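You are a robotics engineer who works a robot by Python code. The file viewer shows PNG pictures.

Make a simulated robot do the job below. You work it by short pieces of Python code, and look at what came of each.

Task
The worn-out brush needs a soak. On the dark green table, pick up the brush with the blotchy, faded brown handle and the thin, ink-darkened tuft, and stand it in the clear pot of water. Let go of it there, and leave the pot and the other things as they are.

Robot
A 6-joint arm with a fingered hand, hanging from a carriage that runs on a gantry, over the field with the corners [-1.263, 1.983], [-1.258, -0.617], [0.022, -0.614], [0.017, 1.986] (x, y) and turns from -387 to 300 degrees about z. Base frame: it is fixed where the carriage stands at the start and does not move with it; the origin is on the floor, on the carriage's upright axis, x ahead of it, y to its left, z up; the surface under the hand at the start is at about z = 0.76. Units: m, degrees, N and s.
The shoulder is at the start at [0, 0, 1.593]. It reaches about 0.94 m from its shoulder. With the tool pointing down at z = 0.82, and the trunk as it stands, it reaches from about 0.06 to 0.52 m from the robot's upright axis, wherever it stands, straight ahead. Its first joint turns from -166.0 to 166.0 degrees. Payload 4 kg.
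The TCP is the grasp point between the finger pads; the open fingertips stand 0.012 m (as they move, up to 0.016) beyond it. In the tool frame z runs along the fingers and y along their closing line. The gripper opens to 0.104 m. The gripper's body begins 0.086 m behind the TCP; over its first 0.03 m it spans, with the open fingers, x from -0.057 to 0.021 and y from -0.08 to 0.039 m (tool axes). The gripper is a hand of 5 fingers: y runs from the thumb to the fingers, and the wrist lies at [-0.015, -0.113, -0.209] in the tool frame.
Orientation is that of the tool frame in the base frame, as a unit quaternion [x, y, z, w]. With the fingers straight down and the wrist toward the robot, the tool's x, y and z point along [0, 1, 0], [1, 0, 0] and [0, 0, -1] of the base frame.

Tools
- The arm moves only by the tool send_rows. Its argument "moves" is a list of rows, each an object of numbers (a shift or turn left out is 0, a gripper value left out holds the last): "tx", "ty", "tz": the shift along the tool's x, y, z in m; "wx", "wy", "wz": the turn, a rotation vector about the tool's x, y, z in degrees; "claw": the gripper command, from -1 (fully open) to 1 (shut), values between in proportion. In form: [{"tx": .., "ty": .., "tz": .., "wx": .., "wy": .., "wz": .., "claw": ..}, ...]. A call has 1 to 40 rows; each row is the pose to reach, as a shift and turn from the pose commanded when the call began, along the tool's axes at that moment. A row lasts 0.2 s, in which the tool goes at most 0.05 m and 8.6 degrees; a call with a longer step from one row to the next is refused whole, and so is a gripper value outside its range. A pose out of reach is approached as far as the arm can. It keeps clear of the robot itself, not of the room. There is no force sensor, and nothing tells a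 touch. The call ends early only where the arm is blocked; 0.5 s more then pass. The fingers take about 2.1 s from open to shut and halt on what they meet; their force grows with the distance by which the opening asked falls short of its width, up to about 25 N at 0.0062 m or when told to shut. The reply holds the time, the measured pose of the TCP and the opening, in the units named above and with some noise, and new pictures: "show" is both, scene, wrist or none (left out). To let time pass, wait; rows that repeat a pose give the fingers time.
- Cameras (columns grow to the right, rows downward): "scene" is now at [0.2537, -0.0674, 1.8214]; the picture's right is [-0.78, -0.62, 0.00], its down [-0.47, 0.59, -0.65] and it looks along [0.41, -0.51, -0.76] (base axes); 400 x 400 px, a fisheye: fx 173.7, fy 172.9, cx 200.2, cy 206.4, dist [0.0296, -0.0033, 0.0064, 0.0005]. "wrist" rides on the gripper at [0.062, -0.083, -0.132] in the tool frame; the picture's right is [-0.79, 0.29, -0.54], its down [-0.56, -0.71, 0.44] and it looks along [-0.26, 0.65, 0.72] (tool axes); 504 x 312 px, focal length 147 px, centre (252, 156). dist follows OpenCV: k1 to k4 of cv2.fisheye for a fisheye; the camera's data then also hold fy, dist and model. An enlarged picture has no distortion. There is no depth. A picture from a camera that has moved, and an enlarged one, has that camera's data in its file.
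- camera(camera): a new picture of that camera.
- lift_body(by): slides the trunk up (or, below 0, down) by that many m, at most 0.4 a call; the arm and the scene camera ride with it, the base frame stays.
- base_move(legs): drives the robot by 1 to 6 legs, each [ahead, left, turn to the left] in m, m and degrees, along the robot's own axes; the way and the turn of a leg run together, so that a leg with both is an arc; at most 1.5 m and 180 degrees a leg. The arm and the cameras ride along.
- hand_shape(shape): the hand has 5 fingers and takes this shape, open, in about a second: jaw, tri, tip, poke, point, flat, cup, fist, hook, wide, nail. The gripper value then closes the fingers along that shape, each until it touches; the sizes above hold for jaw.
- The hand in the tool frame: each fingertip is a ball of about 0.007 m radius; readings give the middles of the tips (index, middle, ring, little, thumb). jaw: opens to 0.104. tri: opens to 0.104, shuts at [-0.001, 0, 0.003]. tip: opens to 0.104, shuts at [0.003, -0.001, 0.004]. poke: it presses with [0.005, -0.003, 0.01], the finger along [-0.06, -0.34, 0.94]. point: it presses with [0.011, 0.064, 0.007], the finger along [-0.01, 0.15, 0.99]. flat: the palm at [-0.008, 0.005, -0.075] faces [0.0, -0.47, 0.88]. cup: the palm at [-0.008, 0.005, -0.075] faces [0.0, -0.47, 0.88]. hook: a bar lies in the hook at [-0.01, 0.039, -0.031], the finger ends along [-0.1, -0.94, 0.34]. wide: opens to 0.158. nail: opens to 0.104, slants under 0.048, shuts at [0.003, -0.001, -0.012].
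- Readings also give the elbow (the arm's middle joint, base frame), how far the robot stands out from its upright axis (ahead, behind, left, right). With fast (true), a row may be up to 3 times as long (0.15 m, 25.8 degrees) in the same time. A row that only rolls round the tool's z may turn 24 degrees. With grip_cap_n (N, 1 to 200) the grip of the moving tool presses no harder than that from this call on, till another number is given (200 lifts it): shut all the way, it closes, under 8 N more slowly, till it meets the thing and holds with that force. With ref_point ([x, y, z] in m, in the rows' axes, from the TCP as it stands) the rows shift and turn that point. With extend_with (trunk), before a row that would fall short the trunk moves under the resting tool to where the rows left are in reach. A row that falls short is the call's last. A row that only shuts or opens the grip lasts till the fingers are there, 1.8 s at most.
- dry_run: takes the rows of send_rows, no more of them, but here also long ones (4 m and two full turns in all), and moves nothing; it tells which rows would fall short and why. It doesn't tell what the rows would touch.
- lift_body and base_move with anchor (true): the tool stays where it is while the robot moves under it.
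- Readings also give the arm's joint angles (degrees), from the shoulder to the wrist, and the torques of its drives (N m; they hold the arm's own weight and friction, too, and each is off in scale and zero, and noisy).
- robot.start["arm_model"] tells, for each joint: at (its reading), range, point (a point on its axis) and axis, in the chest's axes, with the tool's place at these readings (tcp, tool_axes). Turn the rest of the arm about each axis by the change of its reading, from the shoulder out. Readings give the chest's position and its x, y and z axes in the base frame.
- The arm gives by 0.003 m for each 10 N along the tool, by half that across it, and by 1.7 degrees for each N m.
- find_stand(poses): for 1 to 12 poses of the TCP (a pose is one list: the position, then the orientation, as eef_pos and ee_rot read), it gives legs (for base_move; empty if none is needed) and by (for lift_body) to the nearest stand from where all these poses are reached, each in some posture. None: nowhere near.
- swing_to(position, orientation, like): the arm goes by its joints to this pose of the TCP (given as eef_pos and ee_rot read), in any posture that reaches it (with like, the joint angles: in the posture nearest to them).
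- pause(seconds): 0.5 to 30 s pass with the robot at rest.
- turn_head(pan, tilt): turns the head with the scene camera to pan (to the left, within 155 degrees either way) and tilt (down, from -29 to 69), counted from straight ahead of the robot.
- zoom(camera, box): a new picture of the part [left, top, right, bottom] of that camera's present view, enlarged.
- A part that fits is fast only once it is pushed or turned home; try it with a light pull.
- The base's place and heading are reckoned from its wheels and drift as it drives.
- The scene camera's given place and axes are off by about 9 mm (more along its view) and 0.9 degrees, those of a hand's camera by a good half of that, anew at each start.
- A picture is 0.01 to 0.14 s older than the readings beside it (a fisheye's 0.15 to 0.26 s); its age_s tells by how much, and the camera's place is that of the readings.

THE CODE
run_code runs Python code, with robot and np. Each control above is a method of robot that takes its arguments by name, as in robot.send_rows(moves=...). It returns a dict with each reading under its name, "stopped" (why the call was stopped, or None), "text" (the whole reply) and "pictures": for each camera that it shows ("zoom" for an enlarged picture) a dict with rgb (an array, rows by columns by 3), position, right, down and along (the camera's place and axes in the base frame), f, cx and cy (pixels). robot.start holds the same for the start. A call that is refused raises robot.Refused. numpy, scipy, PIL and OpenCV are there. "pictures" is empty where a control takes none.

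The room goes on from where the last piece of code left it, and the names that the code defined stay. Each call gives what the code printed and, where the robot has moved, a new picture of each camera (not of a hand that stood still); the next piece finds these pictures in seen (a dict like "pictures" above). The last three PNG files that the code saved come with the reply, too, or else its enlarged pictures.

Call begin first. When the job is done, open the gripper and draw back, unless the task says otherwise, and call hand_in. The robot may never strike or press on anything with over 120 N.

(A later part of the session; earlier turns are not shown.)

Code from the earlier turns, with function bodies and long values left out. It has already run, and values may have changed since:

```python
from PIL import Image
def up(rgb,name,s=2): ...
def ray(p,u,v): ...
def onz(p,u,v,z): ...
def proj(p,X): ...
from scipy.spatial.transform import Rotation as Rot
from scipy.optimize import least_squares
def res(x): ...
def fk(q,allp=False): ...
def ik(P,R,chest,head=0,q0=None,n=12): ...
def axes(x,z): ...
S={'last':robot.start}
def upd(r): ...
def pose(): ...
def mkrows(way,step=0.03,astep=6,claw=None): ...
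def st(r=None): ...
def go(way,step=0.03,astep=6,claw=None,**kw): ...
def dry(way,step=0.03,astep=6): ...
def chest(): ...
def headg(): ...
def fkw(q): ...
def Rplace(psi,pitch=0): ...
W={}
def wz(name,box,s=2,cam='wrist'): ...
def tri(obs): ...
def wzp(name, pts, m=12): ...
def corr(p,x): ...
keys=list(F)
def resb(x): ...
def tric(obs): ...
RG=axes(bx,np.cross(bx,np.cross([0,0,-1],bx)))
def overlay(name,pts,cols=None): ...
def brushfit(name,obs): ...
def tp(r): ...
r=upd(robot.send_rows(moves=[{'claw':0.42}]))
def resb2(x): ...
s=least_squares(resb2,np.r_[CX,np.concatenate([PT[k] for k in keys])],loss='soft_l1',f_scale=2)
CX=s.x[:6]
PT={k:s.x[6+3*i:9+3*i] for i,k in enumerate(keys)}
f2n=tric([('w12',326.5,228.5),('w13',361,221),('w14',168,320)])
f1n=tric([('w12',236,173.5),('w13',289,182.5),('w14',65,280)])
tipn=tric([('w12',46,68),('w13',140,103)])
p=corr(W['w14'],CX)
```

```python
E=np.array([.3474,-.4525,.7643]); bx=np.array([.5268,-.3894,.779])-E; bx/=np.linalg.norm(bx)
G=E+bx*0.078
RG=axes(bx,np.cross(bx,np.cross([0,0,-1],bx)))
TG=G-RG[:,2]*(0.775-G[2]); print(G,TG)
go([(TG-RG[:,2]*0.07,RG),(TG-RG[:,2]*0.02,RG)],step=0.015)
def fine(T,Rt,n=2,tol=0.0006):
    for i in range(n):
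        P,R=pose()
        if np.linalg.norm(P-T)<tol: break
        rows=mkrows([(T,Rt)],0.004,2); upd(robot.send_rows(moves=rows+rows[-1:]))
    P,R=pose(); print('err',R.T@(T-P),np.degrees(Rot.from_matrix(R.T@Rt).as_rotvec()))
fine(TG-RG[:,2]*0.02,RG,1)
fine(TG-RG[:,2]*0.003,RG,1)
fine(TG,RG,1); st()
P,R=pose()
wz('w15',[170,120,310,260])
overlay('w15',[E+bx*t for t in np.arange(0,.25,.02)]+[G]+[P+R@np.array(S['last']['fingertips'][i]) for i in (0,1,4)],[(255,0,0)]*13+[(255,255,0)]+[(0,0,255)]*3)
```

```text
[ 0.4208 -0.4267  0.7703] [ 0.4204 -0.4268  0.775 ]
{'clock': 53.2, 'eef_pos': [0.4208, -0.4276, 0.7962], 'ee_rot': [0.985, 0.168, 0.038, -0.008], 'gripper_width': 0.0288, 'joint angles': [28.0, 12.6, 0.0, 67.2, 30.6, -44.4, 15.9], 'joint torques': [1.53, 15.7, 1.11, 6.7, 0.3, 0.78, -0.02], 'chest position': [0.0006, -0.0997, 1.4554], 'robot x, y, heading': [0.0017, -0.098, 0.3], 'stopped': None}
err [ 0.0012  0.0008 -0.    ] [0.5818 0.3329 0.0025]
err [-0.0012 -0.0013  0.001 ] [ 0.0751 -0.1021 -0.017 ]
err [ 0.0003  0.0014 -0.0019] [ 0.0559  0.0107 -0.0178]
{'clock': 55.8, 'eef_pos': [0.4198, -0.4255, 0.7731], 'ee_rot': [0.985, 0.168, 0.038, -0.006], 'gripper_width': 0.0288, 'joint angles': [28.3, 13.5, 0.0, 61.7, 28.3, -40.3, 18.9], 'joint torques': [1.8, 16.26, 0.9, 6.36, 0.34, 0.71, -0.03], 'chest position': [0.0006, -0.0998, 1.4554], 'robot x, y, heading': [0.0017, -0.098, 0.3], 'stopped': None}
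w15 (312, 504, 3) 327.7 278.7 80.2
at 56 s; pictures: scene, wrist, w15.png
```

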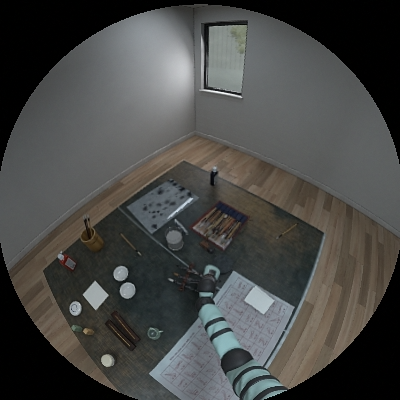

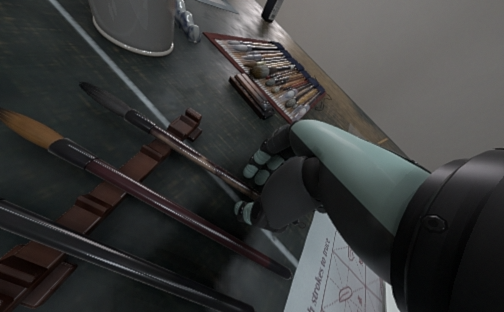

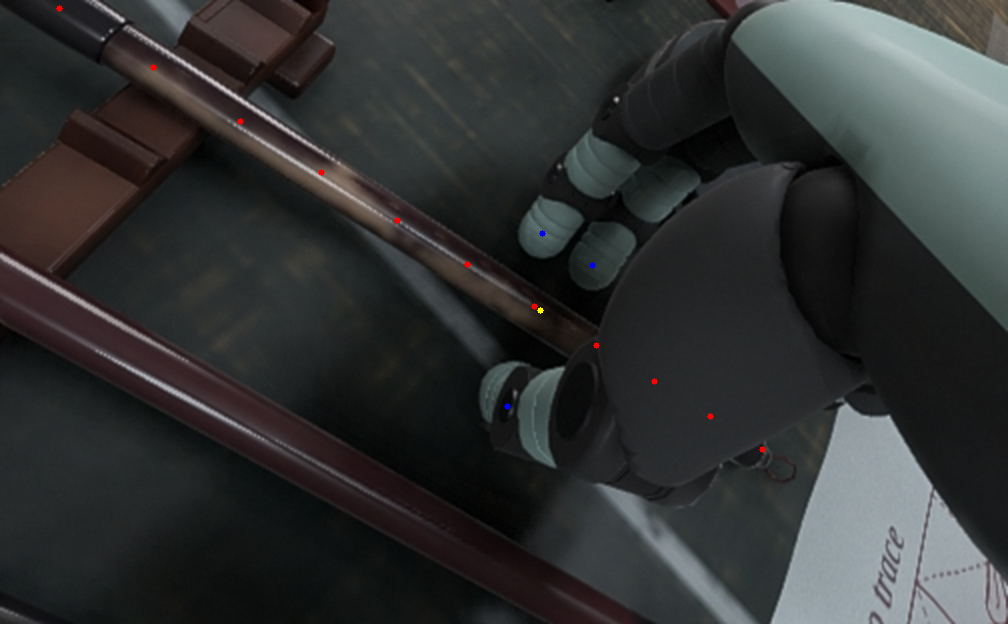

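```python
r=upd(robot.send_rows(moves=[{'tz':-0.0008}]*2)); st(r)
for c in (0.55,0.62,0.69,0.76):
    r=upd(robot.send_rows(moves=[{'claw':c}],grip_cap_n=4)); print(c,r['clock'],tp(r))
    r=upd(robot.pause(seconds=0.6)); print('   ',r['clock'],tp(r))
st(r)
P,R=pose()
wz('w16',[215,145,290,220])
overlay('w16',[E+bx*t for t in np.arange(0,.25,.02)]+[G]+[P+R@np.array(S['last']['fingertips'][i]) for i in (0,1,4)],[(255,0,0)]*13+[(255,255,0)]+[(0,0,255)]*3)
```

```text
{'clock': 56.2, 'eef_pos': [0.42, -0.4256, 0.7734], 'ee_rot': [0.985, 0.168, 0.039, -0.006], 'gripper_width': 0.0288, 'joint angles': [28.3, 13.5, 0.0, 61.7, 28.3, -40.3, 18.9], 'joint torques': [1.67, 16.05, 1.09, 6.47, 0.41, 0.72, -0.04], 'chest position': [0.0006, -0.0997, 1.4554], 'robot x, y, heading': [0.0017, -0.098, 0.3], 'stopped': None}
0.55 57.1 w=0.0232 i=[0.0074 0.0193 0.004 ] m=[-0.0096  0.0194  0.0043] t=[ 0.0001 -0.0192  0.003 ] ring=[-0.0262 -0.0075 -0.0547]
    57.7 w=0.0230 i=[0.0074 0.0193 0.004 ] m=[-0.0096  0.0194  0.0043] t=[ 0.0001 -0.0192  0.003 ] ring=[-0.0262 -0.0075 -0.0547]
0.62 58.4 w=0.0195 i=[0.0064 0.0174 0.0035] m=[-0.01    0.0171  0.004 ] t=[-0.0001 -0.0169  0.0036] ring=[-0.0262 -0.0075 -0.0547]
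    59.1 w=0.0190 i=[0.0064 0.0174 0.0035] m=[-0.01    0.0171  0.004 ] t=[ 0.     -0.018   0.0027] ring=[-0.0262 -0.0075 -0.0547]
0.69 60.0 w=0.0171 i=[0.0072 0.0149 0.0042] m=[-0.0095  0.0153  0.0036] t=[ 0.0002 -0.0146  0.0029] ring=[-0.0261 -0.0066 -0.0564]
    60.7 w=0.0160 i=[0.0072 0.0149 0.0042] m=[-0.0095  0.0153  0.0036] t=[-0.0007 -0.0166  0.0022] ring=[-0.0263 -0.0071 -0.0548]
0.76 61.6 w=0.0133 i=[0.0072 0.014  0.0042] m=[-0.0104  0.0135  0.0036] t=[-0.0006 -0.0142  0.0035] ring=[-0.0263 -0.0071 -0.0548]
    62.4 w=0.0132 i=[0.0072 0.014  0.0042] m=[-0.0104  0.0135  0.0036] t=[-0.0006 -0.0142  0.0035] ring=[-0.0265 -0.0068 -0.0563]
{'clock': 62.4, 'eef_pos': [0.42, -0.4256, 0.7734], 'ee_rot': [0.985, 0.168, 0.039, -0.006], 'gripper_width': 0.0132, 'joint angles': [28.3, 13.5, 0.0, 61.7, 28.3, -40.3, 18.9], 'joint torques': [1.64, 16.15, 1.04, 6.22, 0.38, 0.69, -0.04], 'chest position': [0.0006, -0.0997, 1.4554], 'robot x, y, heading': [0.0017, -0.098, 0.3], 'stopped': None}
w16 (312, 504, 3) 611.8 249.9 45.8
at 63 s; pictures: scene, wrist, w16.png
```

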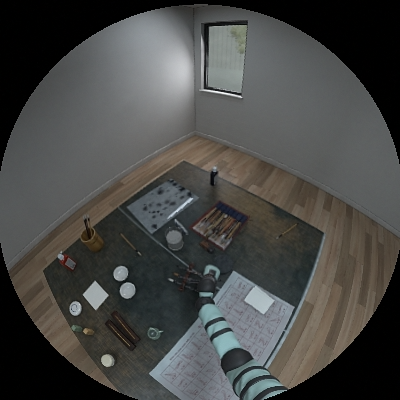

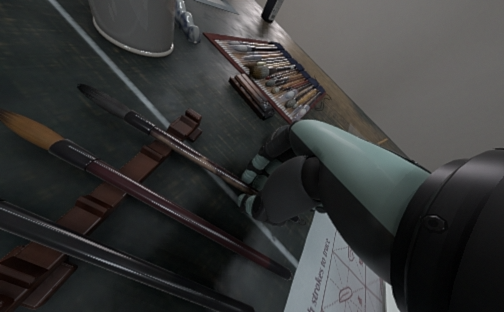

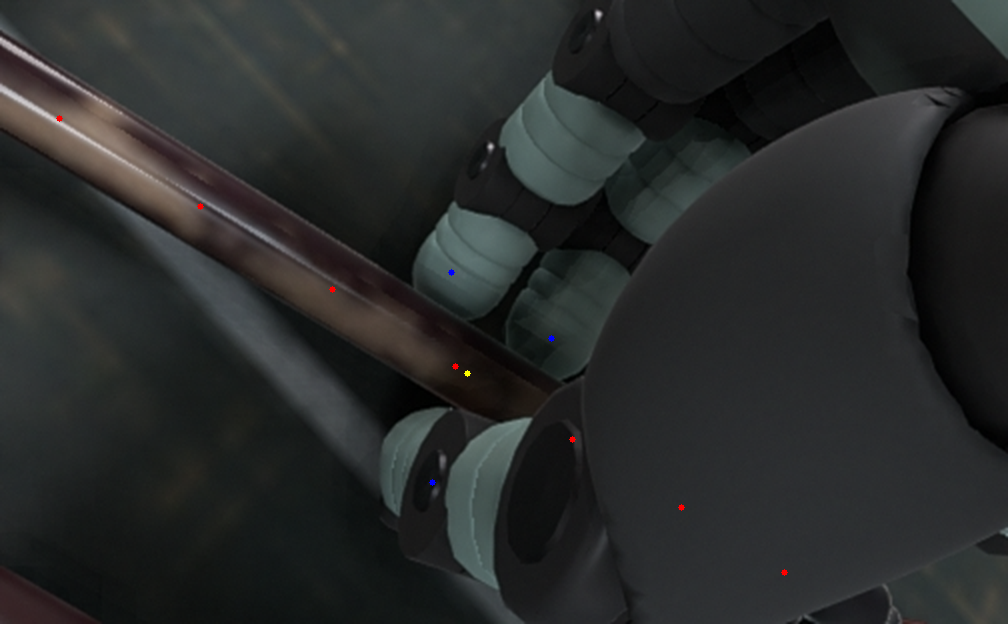

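```python
r=upd(robot.send_rows(moves=[{'claw':1}],grip_cap_n=4)); print(r['clock'],tp(r))
r=upd(robot.pause(seconds=1)); print('   ',r['clock'],tp(r))
st(r)
P,R=pose()
wz('w17',[215,145,290,220])
overlay('w17',[E+bx*t for t in np.arange(0,.25,.02)]+[G]+[P+R@np.array(S['last']['fingertips'][i]) for i in (0,1,4)],[(255,0,0)]*13+[(255,255,0)]+[(0,0,255)]*3)
```

```text
63.8 w=0.0054 i=[0.0055 0.0101 0.0045] m=[-0.0101  0.0101  0.0046] t=[-0.0004 -0.0114  0.003 ] ring=[-0.0262 -0.0078 -0.0579]
    65.0 w=0.0050 i=[0.0058 0.0095 0.0049] m=[-0.0101  0.0101  0.0046] t=[ 0.0006 -0.0124  0.0034] ring=[-0.0279 -0.0058 -0.0638]
{'clock': 65.0, 'eef_pos': [0.42, -0.4256, 0.7734], 'ee_rot': [0.985, 0.168, 0.039, -0.006], 'gripper_width': 0.005, 'joint angles': [28.3, 13.5, 0.0, 61.7, 28.3, -40.3, 18.9], 'joint torques': [1.63, 16.05, 1.1, 6.24, 0.45, 0.71, -0.03], 'chest position': [0.0006, -0.0997, 1.4554], 'robot x, y, heading': [0.0017, -0.098, 0.3], 'stopped': None}
w17 (312, 504, 3) 611.8 249.9 45.8
at 65 s; pictures: scene, wrist, w17.png
```

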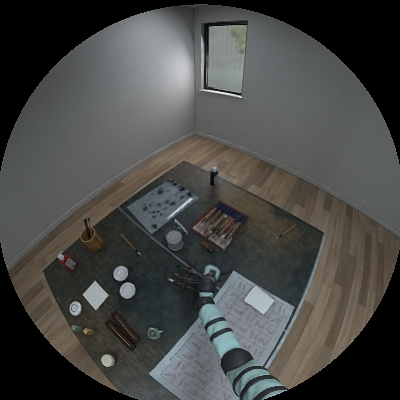

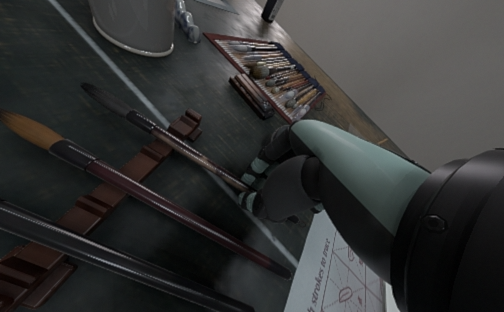

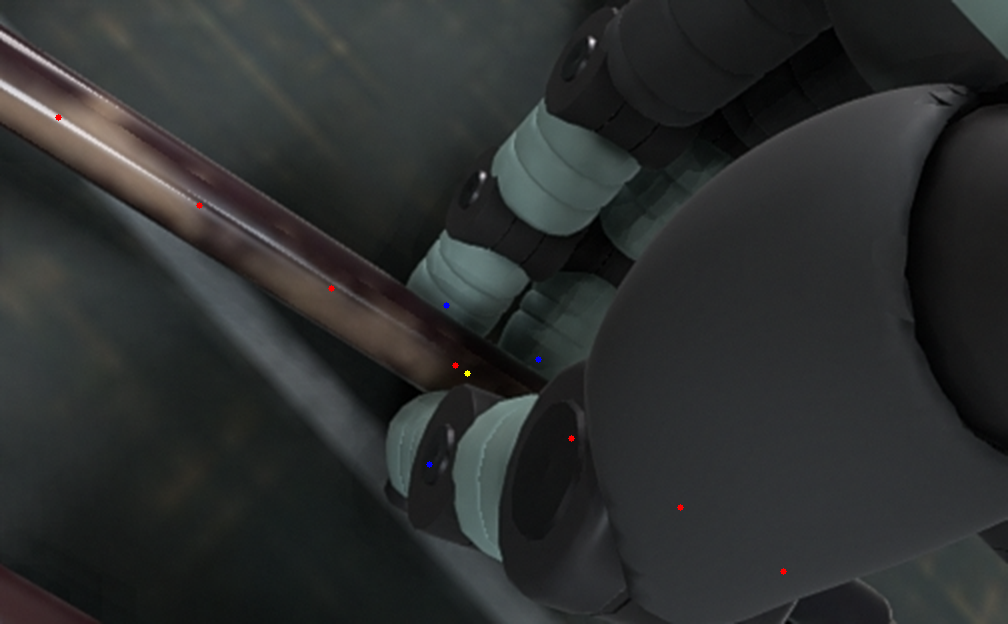

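```python
wz('w18',[60,60,320,240])
P,R=pose()
go([(P+[0,0,.025],R)],step=0.003); print(tp(S['last']))
r=upd(robot.pause(seconds=1.5)); print(tp(r))
wz('w19',[60,60,320,240])
```

```text
w18 (312, 504, 3) 254.9 359.5 166.4
{'clock': 71.0, 'eef_pos': [0.4192, -0.4266, 0.8009], 'ee_rot': [0.985, 0.168, 0.039, -0.006], 'gripper_width': 0.0049, 'joint angles': [27.9, 12.2, 0.0, 68.5, 31.1, -45.1, 15.3], 'joint torques': [1.54, 15.12, 1.04, 6.56, 0.41, 0.62, -0.06], 'chest position': [0.0006, -0.0997, 1.4554], 'robot x, y, heading': [0.0017, -0.098, 0.3], 'stopped': None}
w=0.0049 i=[0.0058 0.0095 0.0049] m=[-0.0101  0.0101  0.0046] t=[ 0.0006 -0.0124  0.0034] ring=[-0.0279 -0.0058 -0.0638]
w=0.0049 i=[0.0058 0.0095 0.0049] m=[-0.0101  0.0101  0.0046] t=[ 0.0006 -0.0124  0.0034] ring=[-0.0279 -0.0058 -0.0638]
w19 (312, 504, 3) 254.9 359.5 166.4
at 73 s; pictures: scene, wrist, w18.png, w19.png
```

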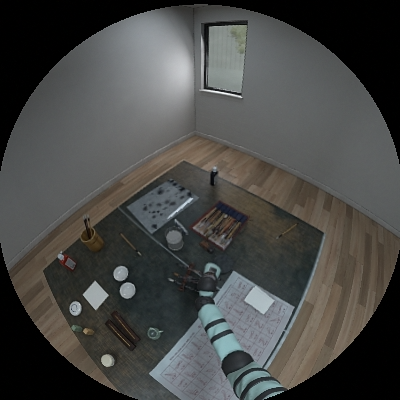

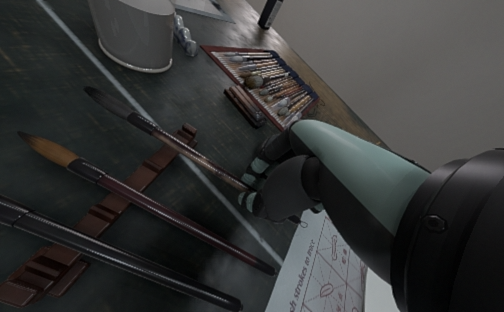

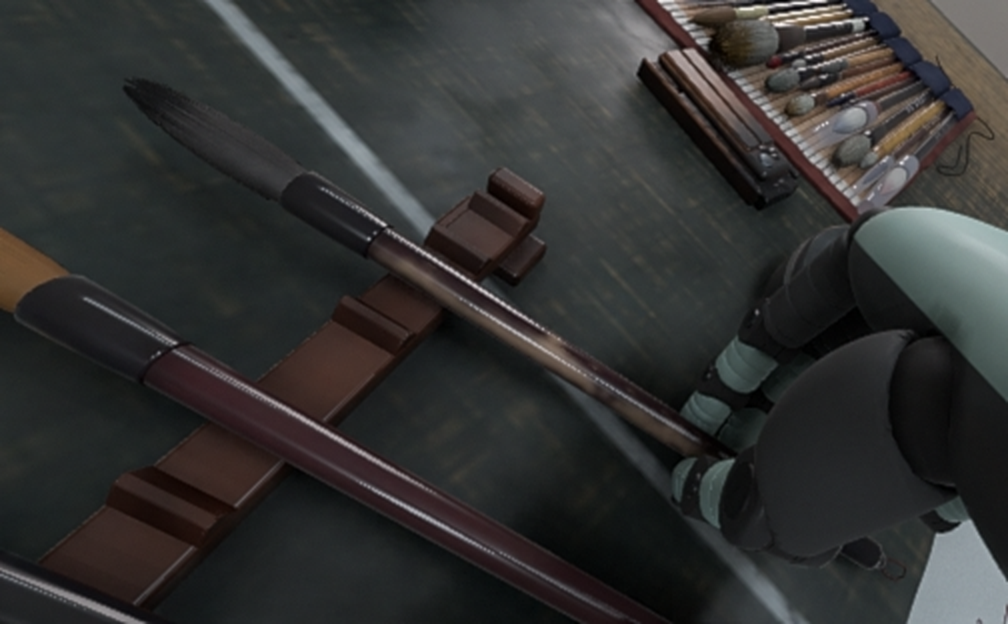

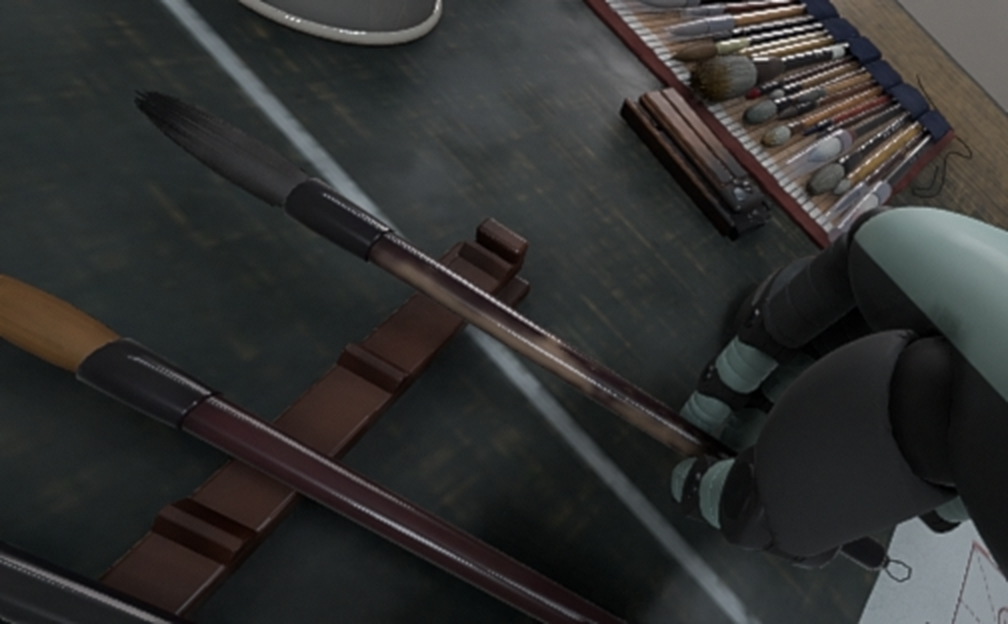

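```python
P,R=pose()
go([(P+[0,0,.08],R)],step=0.01); print(tp(S['last']))
wz('p1',[40,0,200,110])
go([(np.array([.42,-.44,.97]),R)],step=0.01); print(tp(S['last']))
wz('p2',[50,10,210,130])
wz('w20',[60,60,320,240])
```

```text
{'clock': 74.7, 'eef_pos': [0.4207, -0.426, 0.8805], 'ee_rot': [0.985, 0.167, 0.038, -0.01], 'gripper_width': 0.0051, 'joint angles': [25.9, 12.0, 0.0, 83.6, 44.6, -57.4, 0.7], 'joint torques': [1.3, 16.23, 1.0, 6.46, 0.12, 0.62, -0.07], 'chest position': [0.0006, -0.0997, 1.4554], 'robot x, y, heading': [0.0017, -0.098, 0.3], 'stopped': None}
w=0.0051 i=[0.0058 0.0095 0.0049] m=[-0.0101  0.0101  0.0046] t=[-0.0004 -0.0124  0.0043] ring=[-0.0279 -0.0058 -0.0638]
p1 (312, 504, 3) 417.1 626.4 442.5
{'clock': 77.1, 'eef_pos': [0.419, -0.4399, 0.9689], 'ee_rot': [0.985, 0.17, 0.039, -0.006], 'gripper_width': 0.0058, 'joint angles': [25.0, 18.4, 0.0, 93.3, 70.2, -65.7, -27.4], 'joint torques': [1.81, 17.64, 1.02, 6.2, -0.41, 0.5, -0.08], 'chest position': [0.0005, -0.0997, 1.4554], 'robot x, y, heading': [0.0017, -0.098, 0.3], 'stopped': None}
w=0.0058 i=[0.0058 0.0095 0.0049] m=[-0.0101  0.0101  0.0046] t=[ 0.0005 -0.012   0.0034] ring=[-0.0279 -0.0058 -0.0638]
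p2 (312, 504, 3) 382.4 569.2 379.6
w20 (312, 504, 3) 254.9 359.5 166.4
at 77 s; pictures: scene, wrist, p1.png, p2.png, w20.png
```

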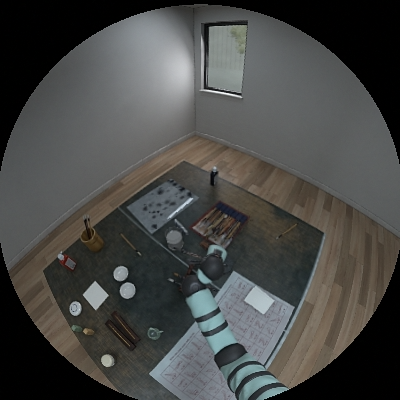

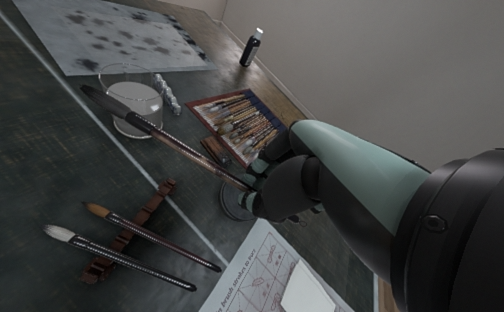

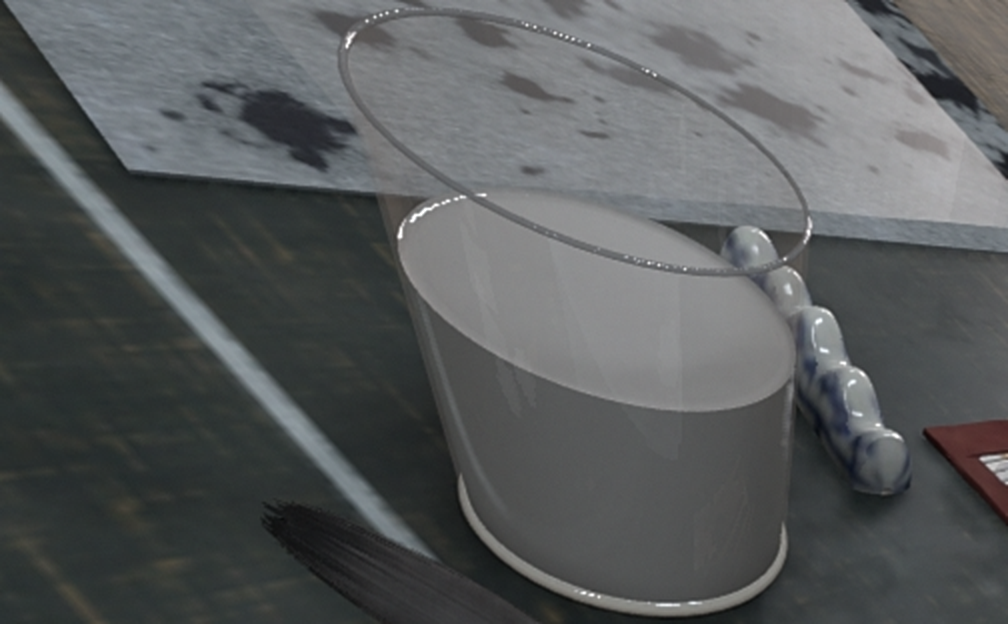

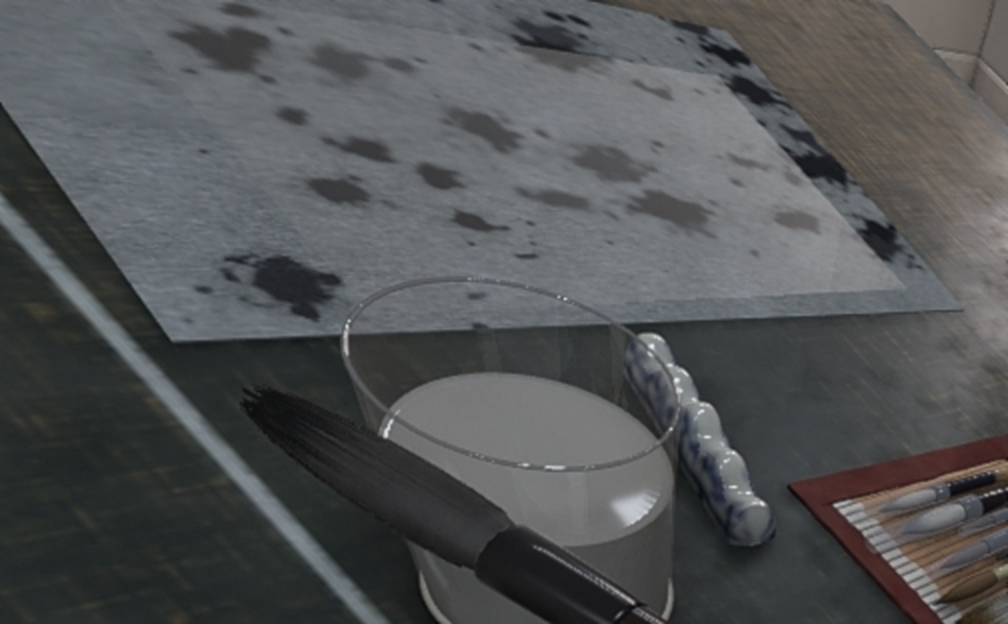

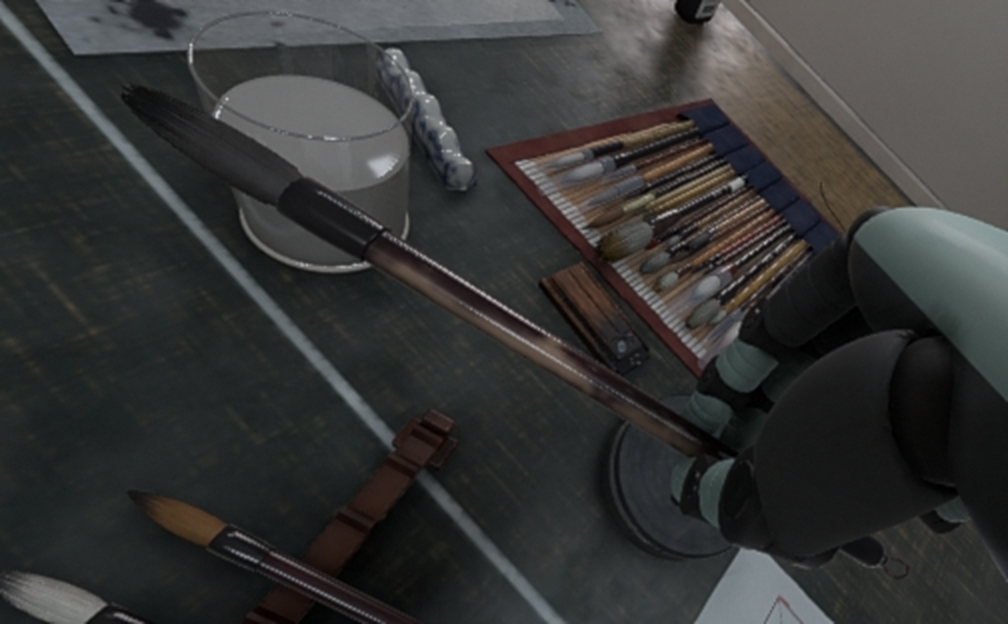

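```python
rimo={'p1':[(342,58),(420,10),(560,35),(655,74),(808,222),(730,272),(600,251),(470,196),(380,127)],
      'p2':[(345,340),(470,279),(565,299),(680,410),(560,468),(440,443)],
      'w20':[(190,55),(270,13),(335,138),(414,100)]}
baseo={'p1':[(458,488),(500,557),(660,615),(750,599),(787,540)],'w20':[(238,215),(320,272),(409,225)]}
wato={'p1':[(399,245),(480,343),(690,411),(795,350)]}
def resp(x):
    out=[]
    for obs,z,rad in ((rimo,x[2],x[3]),(baseo,0.761,x[4]),(wato,x[5],x[3]-0.001)):
        for n,l in obs.items():
            p=corr(W[n],CX)
            for u,v in l:
                Q=onz(p,u/2,v/2,z); out.append(np.hypot(*(Q[:2]-x[:2]))-rad)
    return np.array(out)
s=least_squares(resp,[.69,-.47,.88,.045,.046,.84]); print(s.x,np.abs(s.fun).max(),s.fun.round(4))
POT=s.x
SD={'tip':0.172,'f1':0.1336,'f2':0.112,'end':-0.078,'loop':-0.088}
bf=brushfit('w20',dict(tip=(124,97),f1=(291,194),f2=(374,245),loop=(895,568)))
bf=brushfit('w18',dict(tip=(126,86),f1=(296,187),f2=(377,241),loop=(892,568)))
```

```text
[ 0.6898 -0.4773  0.8743  0.0448  0.0459  0.8361] 0.0017884600300556788 [ 0.0007  0.0006 -0.     -0.     -0.001  -0.0005  0.0001  0.0009  0.0006
 -0.0013 -0.0002  0.0003  0.0015 -0.0004 -0.0002 -0.0013 -0.0006 -0.0009
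  0.0018  0.0006  0.0003  0.0001 -0.0003 -0.0012 -0.0005  0.0002  0.0008
  0.0007  0.0001 -0.0001 -0.0008]
grip pt in tool [-0.0007  0.0014  0.006 ] slopes deg [-0.5536 -0.4136] res [ 0.4 -1.4  0.2  0.5 -0.5  0.1  0.3 -0.3  0.5]
grip pt in tool [-0.0017  0.0026  0.005 ] slopes deg [-0.4358 -1.4277] res [ 0.8 -1.3 -0.7  1.   0.4 -0.6  0.1  0.2  0.9]
at 77 s; pictures: none, as the robot has not moved
```

```python
TIP=np.array([0.172,0,0.004])
def tcp_for(tip,R): return np.array(tip)-R@TIP
C=np.array([POT[0],POT[1],0])
for psi in (-60,-50):
  h=np.array([np.cos(np.radians(psi)),np.sin(np.radians(psi)),0]); RP=Rplace(psi,25)
  for cz in (1.455,1.38,1.33):
    ch=np.array([0.0005,-.0997,cz])
    print(psi,cz,[[q.round(0) for q in ik(tcp_for(t,RP),RP,ch,headg(),q0=[20,25,0,60,0,0,-80])] for t in (C+[0,0,.99],C+[0,0,.91],C-0.028*h+[0,0,.765])])
```

```text
-60 1.455 [[array([ 34.,  49.,   0.,  51., -15., -29., -72.])], [array([ 34.,  51.,   0.,  32., -13., -13., -76.])], []]
-60 1.38 [[array([ 35.,  51.,   0.,  59., -17., -39., -68.])], [array([ 34.,  49.,   0.,  50., -15., -28., -72.])], [array([ 33.,  53.,   0.,  14., -11.,   3., -79.])]]
-60 1.33 [[array([ 35.,  54.,   0.,  62., -19., -45., -65.])], [array([ 34.,  50.,   0.,  56., -16., -35., -70.])], [array([ 33.,  44.,   0.,  42., -12., -16., -75.])]]
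-50 1.455 [[array([ 38.,  53.,   0.,  42., -28., -24., -72.])], [], []]
-50 1.38 [[array([ 38.,  55.,   0.,  51., -32., -34., -65.])], [array([ 38.,  53.,   0.,  41., -28., -23., -72.])], []]
-50 1.33 [[array([ 39.,  58.,   0.,  54., -35., -39., -61.])], [array([ 38.,  54.,   0.,  48., -31., -30., -68.])], [array([ 37.,  49.,   0.,  33., -26., -12., -78.])]]
at 77 s; pictures: none, as the robot has not moved
```

```python
psi=-60; h=np.array([np.cos(np.radians(psi)),np.sin(np.radians(psi)),0]); RP=Rplace(psi,25)
q0=np.array(S['last']['joint angles'])
T1=np.array([.62,-.46,1.12])
q1=ik(T1,RP,chest(),headg(),q0=[20,25,0,60,0,0,-80])[0]; print(q0,q1)
N=30
way=[fkw(q0+(q1-q0)*(0.5-0.5*np.cos(np.pi*k/N))) for k in range(1,N+1)]
for P,R in way[::3]: print(P,P+R@TIP)
rows=mkrows(way,0.04,7); print(len(rows))
print(robot.dry_run(moves=rows)['text'])
```

```text
[ 25.   18.4   0.   93.3  70.2 -65.7 -27.4] [ 33.9499  24.7491   0.      88.5174 -17.1215 -42.2045 -67.2268]
[ 0.4208 -0.4395  0.9697] [ 0.5824 -0.3813  0.9791]
[ 0.4267 -0.447   0.975 ] [ 0.5842 -0.3778  0.9776]
[ 0.4404 -0.4616  0.987 ] [ 0.5864 -0.3715  0.9742]
[ 0.4625 -0.4792  1.0053] [ 0.5866 -0.3658  0.9687]
[ 0.4925 -0.4941  1.0288] [ 0.584  -0.3644  0.9624]
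[ 0.5271 -0.5008  1.0546] [ 0.5805 -0.3692  0.9575]
[ 0.5611 -0.4971  1.079 ] [ 0.5787 -0.3785  0.9556]
[ 0.5892 -0.4855  1.0986] [ 0.5798 -0.3884  0.9569]
[ 0.6084 -0.4717  1.1119] [ 0.5826 -0.3957  0.9597]
[ 0.6182 -0.462   1.1187] [ 0.5849 -0.3995  0.9619]
30
every row is in reach
fingertips at the last pose, as now bent (base frame): [[0.628, -0.456, 1.113], [0.633, -0.462, 1.128], [0.592, -0.423, 1.171], [0.591, -0.427, 1.187], [0.611, -0.468, 1.119]]
at 77 s; pictures: scene, wrist
```

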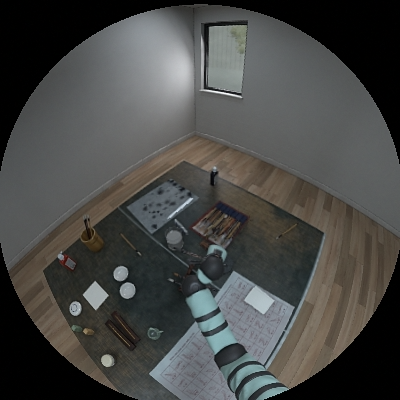

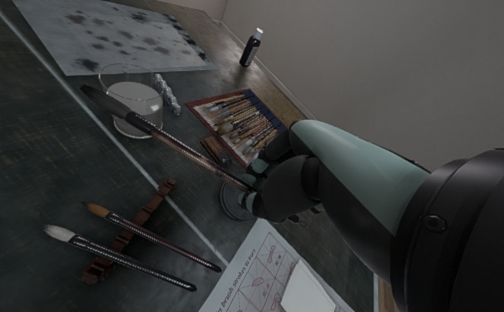

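```python
r=upd(robot.send_rows(moves=rows)); st(r); print(tp(r))
wz('w21',[60,60,320,240])
r=upd(robot.lift_body(by=-0.125,anchor=True)); st(r); print(tp(r))
```

```text
{'clock': 83.3, 'eef_pos': [0.6201, -0.4608, 1.1205], 'ee_rot': [0.423, 0.729, -0.268, 0.466], 'gripper_width': 0.0, 'joint angles': [33.8, 24.8, 0.0, 88.6, -17.0, -42.2, -67.3], 'joint torques': [1.52, 20.27, 0.96, 7.37, 0.34, 1.07, 0.02], 'chest position': [0.0006, -0.0997, 1.4554], 'robot x, y, heading': [0.0017, -0.098, 0.3], 'stopped': None}
w=0.0000 i=[0.0062 0.0046 0.0045] m=[-0.0103  0.0031  0.0032] t=[-0.0003 -0.0055  0.0039] ring=[-0.0272 -0.0053 -0.0618]
w21 (312, 504, 3) 254.9 359.5 166.4
{'clock': 85.9, 'eef_pos': [0.6206, -0.4608, 1.1209], 'ee_rot': [0.423, 0.729, -0.268, 0.466], 'gripper_width': 0.0, 'joint angles': [35.4, 34.0, 0.0, 98.0, -28.2, -59.2, -54.7], 'joint torques': [1.8, 21.93, 1.05, 6.02, 0.89, 1.13, -0.06], 'chest position': [-0.0016, -0.0987, 1.3306], 'robot x, y, heading': [0.0017, -0.098, 0.3], 'stopped': None}
w=0.0000 i=[0.0062 0.0046 0.0045] m=[-0.0103  0.0031  0.0032] t=[-0.0003 -0.0055  0.0039] ring=[-0.0272 -0.0053 -0.0618]
at 86 s; pictures: scene, wrist, w21.png
```

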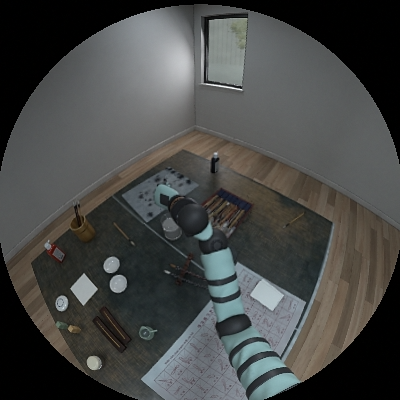

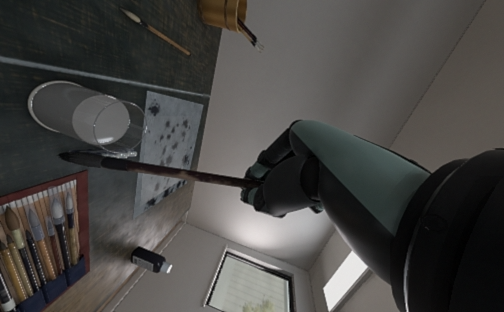

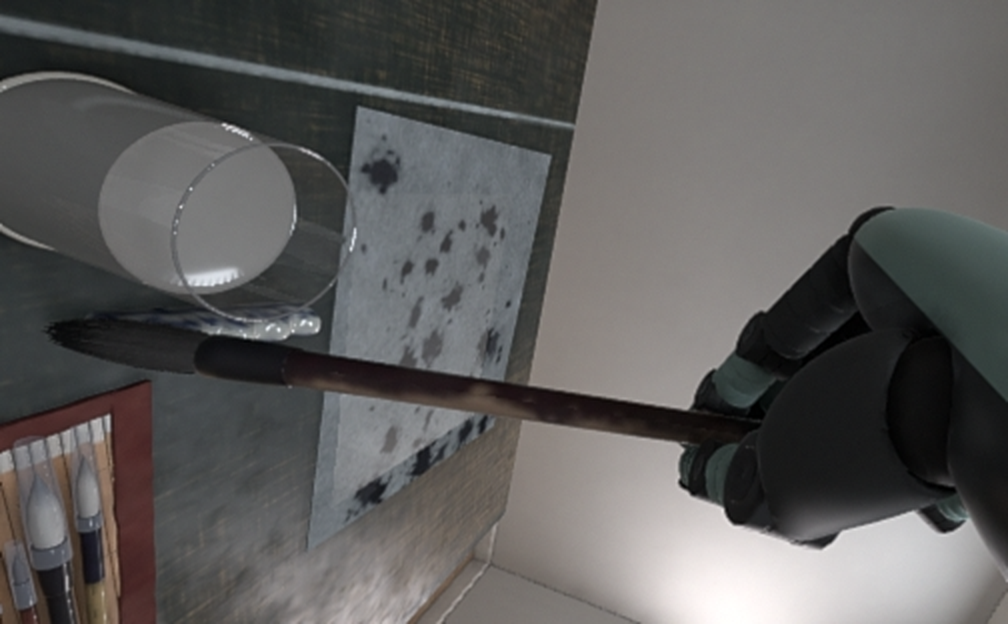

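```python
wz('w22',[50,100,330,260])
wz('s2',[150,175,220,245],cam='scene')
def brushfit2(name,obs):
    p=corr(W[name],CX); P,R=p['pose']
    def f(x):
        d=np.array([1,x[3],x[4]]); d/=np.linalg.norm(d)
        return np.concatenate([ (0.3 if k in('tip','loop') else 1)*(proj(p,P+R@(x[:3]+d*SD[k]))*2-uv) for k,uv in obs.items() if k!='line'])
    return f
p=corr(W['w21'],CX); P,R=p['pose']
def f(x):
    d=np.array([1,x[3],x[4]]); d/=np.linalg.norm(d)
    o=[(0.3 if k=='tip' else 1)*(proj(p,P+R@(x[:3]+d*SD[k]))*2-uv) for k,uv in dict(tip=(48,330),f1=(200,354),f2=(289,367)).items()]
    t=-x[0]/d[0]; X0=x[:3]+d*t
    a=proj(p,P+R@X0)*2; c=proj(p,P+R@(X0+d*0.05))*2; n=np.array([-(c-a)[1],(c-a)[0]]);n/=np.linalg.norm(n)
    o.append([n@(np.array([690,425])-a)]); o.append([(X0[1]-0.002)/0.002])
    return np.concatenate(o)
s=least_squares(f,np.zeros(5)); x=s.x; d=np.array([1,x[3],x[4]]); d/=np.linalg.norm(d)
print(x,s.fun.round(1),'dir tool',d,'dir world',R@d,'tip tool',x[:3]+d*.172,'tip world',P+R@(x[:3]+d*.172))
```

```text
w22 (312, 504, 3) 264.7 363.6 112.8
s2 (400, 400, 3) 950.4 288.0 178.8
[ 0.0127 -0.0028 -0.0102 -0.2696  0.4372] [-1.8  0.3  1.8  0.2 -1.2 -0.3 -0.  -0.7] dir tool [ 0.8895 -0.2398  0.3889] dir world [-0.2162 -0.0983 -0.9714] tip tool [ 0.1656 -0.044   0.0566] tip world [ 0.5733 -0.4664  0.9463]
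at 86 s; pictures: w22.png, s2.png
```

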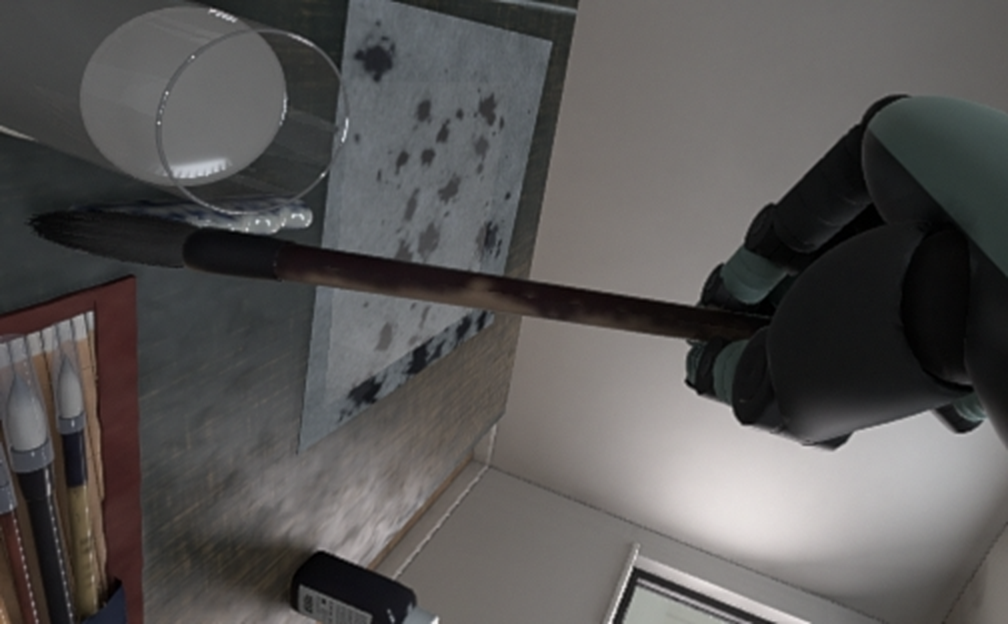

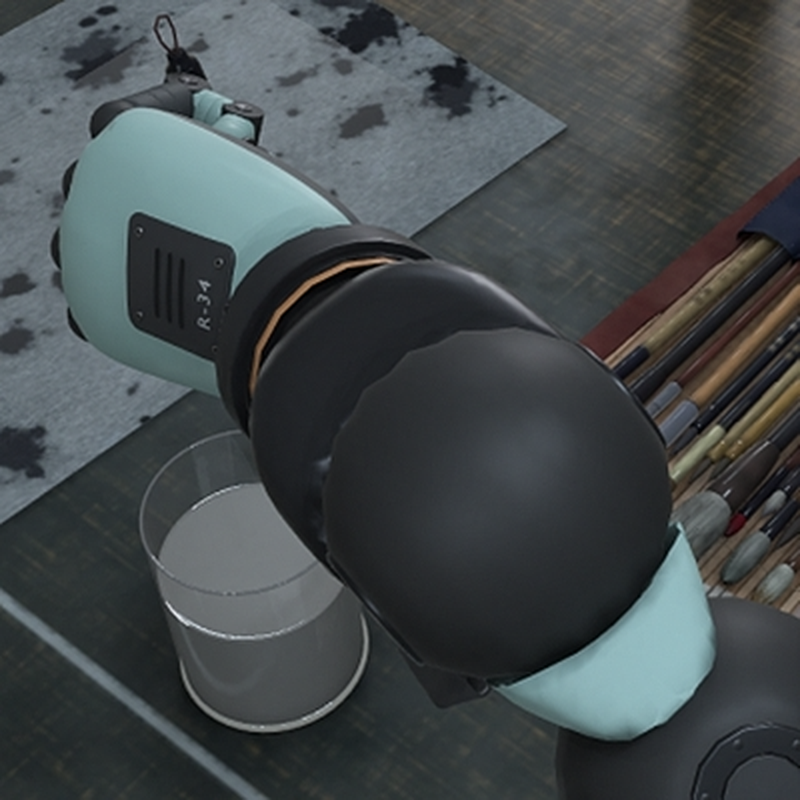

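```python
p=corr(W['w22'],CX); P,R=p['pose']
im=np.array(Image.open('w22.png').convert('L')).astype(float)
from scipy.ndimage import map_coordinates
def edges(u,vc):
    vs=np.arange(vc-35,vc+35,0.25); g=np.mean([map_coordinates(im,[vs+0.15*k,np.full_like(vs,u+k)],order=1) for k in range(-3,4)],0)
    dg=np.gradient(g); n=len(vs)//2
    return vs[np.argmin(dg[:n])],vs[n+np.argmax(dg[n:])]
Q=[]
for u in (290,340,380,420,460,550,600,650,680):
    vc=259+(u-275)*(322-259)/(700-275); a,c=edges(u,vc)
    o,d1=ray(p,u/2,a/2); o,d2=ray(p,u/2,c/2); o,d3=ray(p,(u+10)/2,(a+1.5)/2); o,d4=ray(p,(u+10)/2,(c+1.5)/2)
    n1=np.cross(d1,d3);n1/=np.linalg.norm(n1)
    ang=abs(np.arcsin(n1@d2)); dm=(d1+d2)/np.linalg.norm(d1+d2)
    X=o+dm*0.011/ang; Q.append(X); print(u,a,c,c-a,R.T@(X-P))
# scene camera check
ps=W['s2']
print('pot rim left pred',proj(ps,C+[0,0,POT[2]])*2, 'base',proj(ps,C+[0,0,.761])*2)
print('end pred',proj(ps,P+R@(x[:3]-d*.078))*2,'loop',proj(ps,P+R@(x[:3]-d*.088))*2)
```

```text
290 227.47352941176473 279.97352941176473 52.5 [ 0.1016 -0.0369  0.0004]
340 249.88529411764705 288.13529411764705 38.25 [ 0.1032 -0.0201  0.0454]
380 256.06470588235294 293.56470588235294 37.5 [ 0.0936 -0.0166  0.0433]
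420 263.24411764705883 299.74411764705883 36.5 [ 0.0836 -0.0127  0.0425]
460 269.4235294117647 305.6735294117647 36.25 [ 0.0729 -0.0099  0.0379]
550 283.5147058823529 319.2647058823529 35.75 [ 0.0483 -0.0036  0.027 ]
600 291.1764705882353 326.1764705882353 35.0 [0.0339 0.0012 0.0228]
650 299.0882352941176 333.8382352941176 34.75 [0.0195 0.0048 0.0163]
680 303.7852941176471 337.7852941176471 34.0 [0.0099 0.0085 0.0149]
pot rim left pred [253.2066 485.8066] base [282.6294 623.7336]
end pred [181.0759  32.4876] loop [168.4884   5.6786]
at 86 s; pictures: none, as the robot has not moved
```

```python
TIP=x[:3]+d*.172; DB=d.copy()
def smooth(P1,R1=None,N=20):
    P,R=pose(); R1=R if R1 is None else R1; rv=Rot.from_matrix(R.T@R1).as_rotvec()
    ss=[0.5-0.5*np.cos(np.pi*k/N) for k in range(1,N+1)]
    return mkrows([(P+(np.array(P1)-P)*s_,R@Rot.from_rotvec(rv*s_).as_matrix()) for s_ in ss],0.04,7)
P,R=pose()
T2=tcp_for(C+[0.002,0,0.90],R); print(T2)
T3=tcp_for(C+[-0.018,-0.008,0.765],R); print(T3,ik(T3,R,chest(),headg(),q0=S['last']['joint angles']))
rows=smooth(T2,N=22)
r=upd(robot.send_rows(moves=rows)); st(r); print(tp(r))
wz('w23',[10,70,290,240])
wz('s3',[140,175,210,245],cam='scene')
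```

```text
[ 0.7386 -0.4717  1.0742]
[ 0.7186 -0.4797  0.9392] [array([ 29.1426,  41.0221,   0.    ,  50.1201,  -8.5699, -20.6807,
       -74.0211])]
{'clock': 90.7, 'eef_pos': [0.7379, -0.4726, 1.0744], 'ee_rot': [0.423, 0.729, -0.268, 0.466], 'gripper_width': 0.0, 'joint angles': [27.6, 45.8, 0.0, 65.1, -8.7, -40.4, -71.0], 'joint torques': [2.11, 27.38, 1.26, 7.25, 0.23, 1.18, -0.04], 'chest position': [-0.0016, -0.0987, 1.3306], 'robot x, y, heading': [0.0017, -0.098, 0.3], 'stopped': None}
w=0.0000 i=[0.0062 0.0046 0.0045] m=[-0.0103  0.0031  0.0032] t=[-0.0003 -0.0055  0.0039] ring=[-0.0272 -0.0053 -0.0618]
w23 (312, 504, 3) 264.7 435.6 157.8
s3 (400, 400, 3) 939.9 344.7 178.7
at 91 s; pictures: scene, wrist, w23.png, s3.png
```

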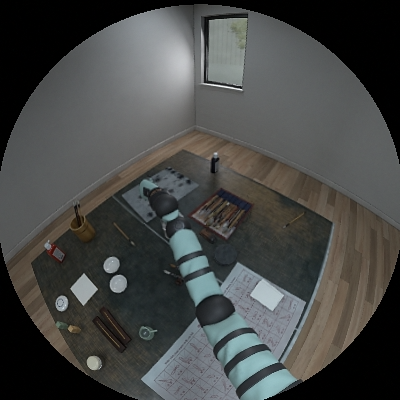

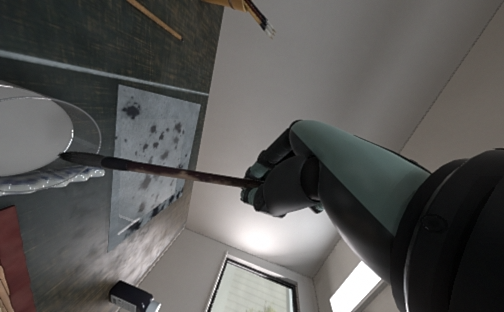

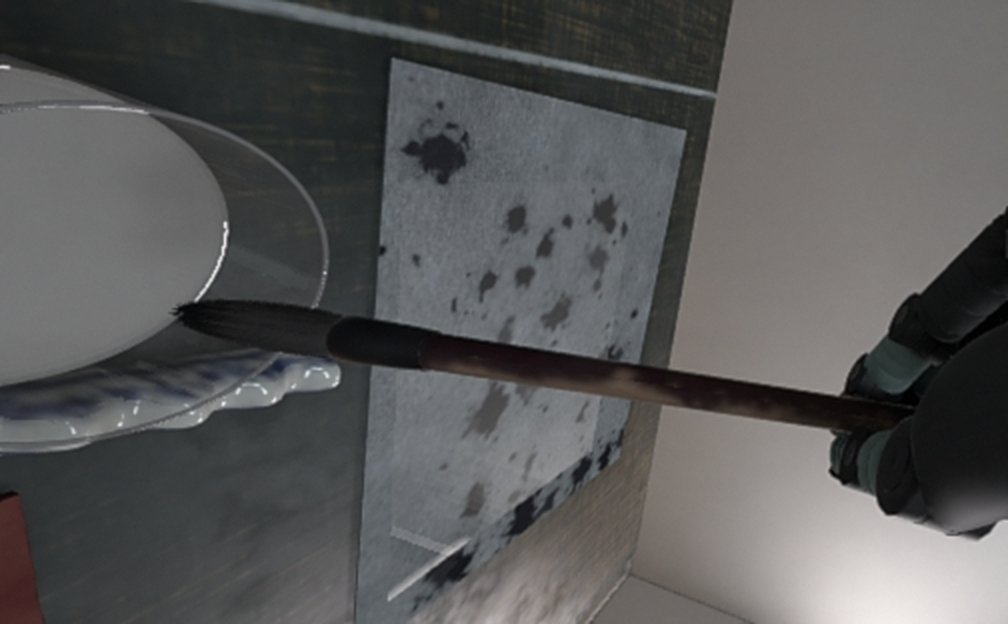

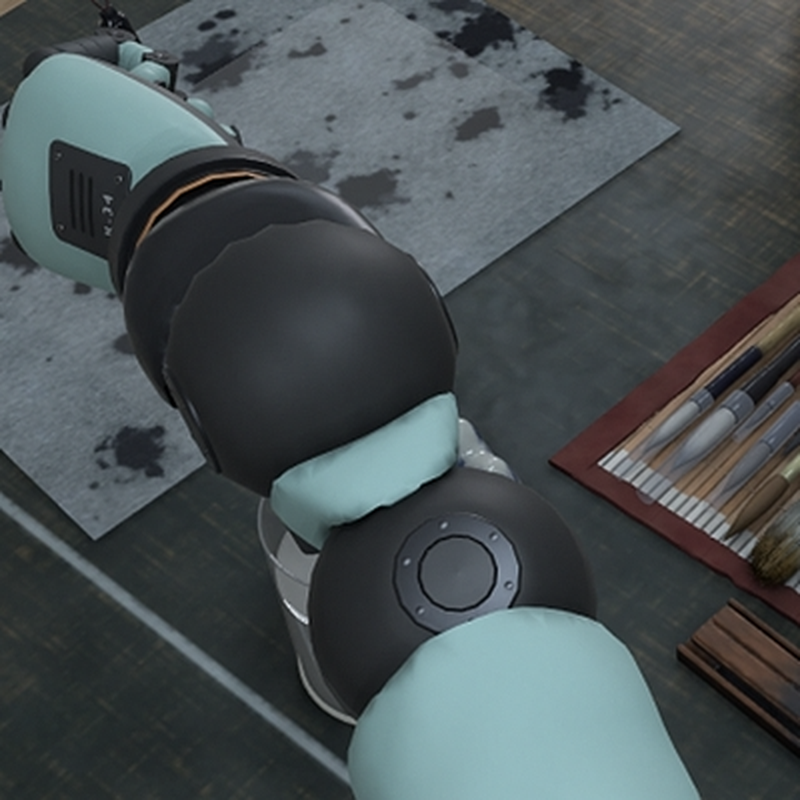

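```python
P,R=pose()
T=tcp_for(C+[0.0,0.002,0.845],R)
r=upd(robot.send_rows(moves=smooth(T,N=14))); st(r); print(tp(r))
wz('w24',[0,70,280,240])
P,R=pose()
ring=lambda z,rr:[C+[rr*np.cos(a),rr*np.sin(a),z] for a in np.linspace(0,2*np.pi,24,endpoint=False)]
overlay('w24',ring(POT[2],POT[3])+[P+R@(TIP-DB*t) for t in np.arange(0,.17,.02)])
```

```text
{'clock': 93.8, 'eef_pos': [0.7383, -0.4697, 1.0191], 'ee_rot': [0.423, 0.729, -0.268, 0.466], 'gripper_width': 0.0, 'joint angles': [27.1, 43.4, 0.0, 59.8, -7.4, -32.7, -72.5], 'joint torques': [1.76, 26.11, 1.19, 7.4, 0.26, 1.22, 0.0], 'chest position': [-0.0016, -0.0986, 1.3306], 'robot x, y, heading': [0.0017, -0.098, 0.3], 'stopped': None}
w=0.0000 i=[0.0062 0.0046 0.0045] m=[-0.0103  0.0031  0.0032] t=[-0.0003 -0.0055  0.0039] ring=[-0.0272 -0.0053 -0.0618]
w24 (312, 504, 3) 264.7 453.6 157.8
at 94 s; pictures: scene, wrist, w24.png
```

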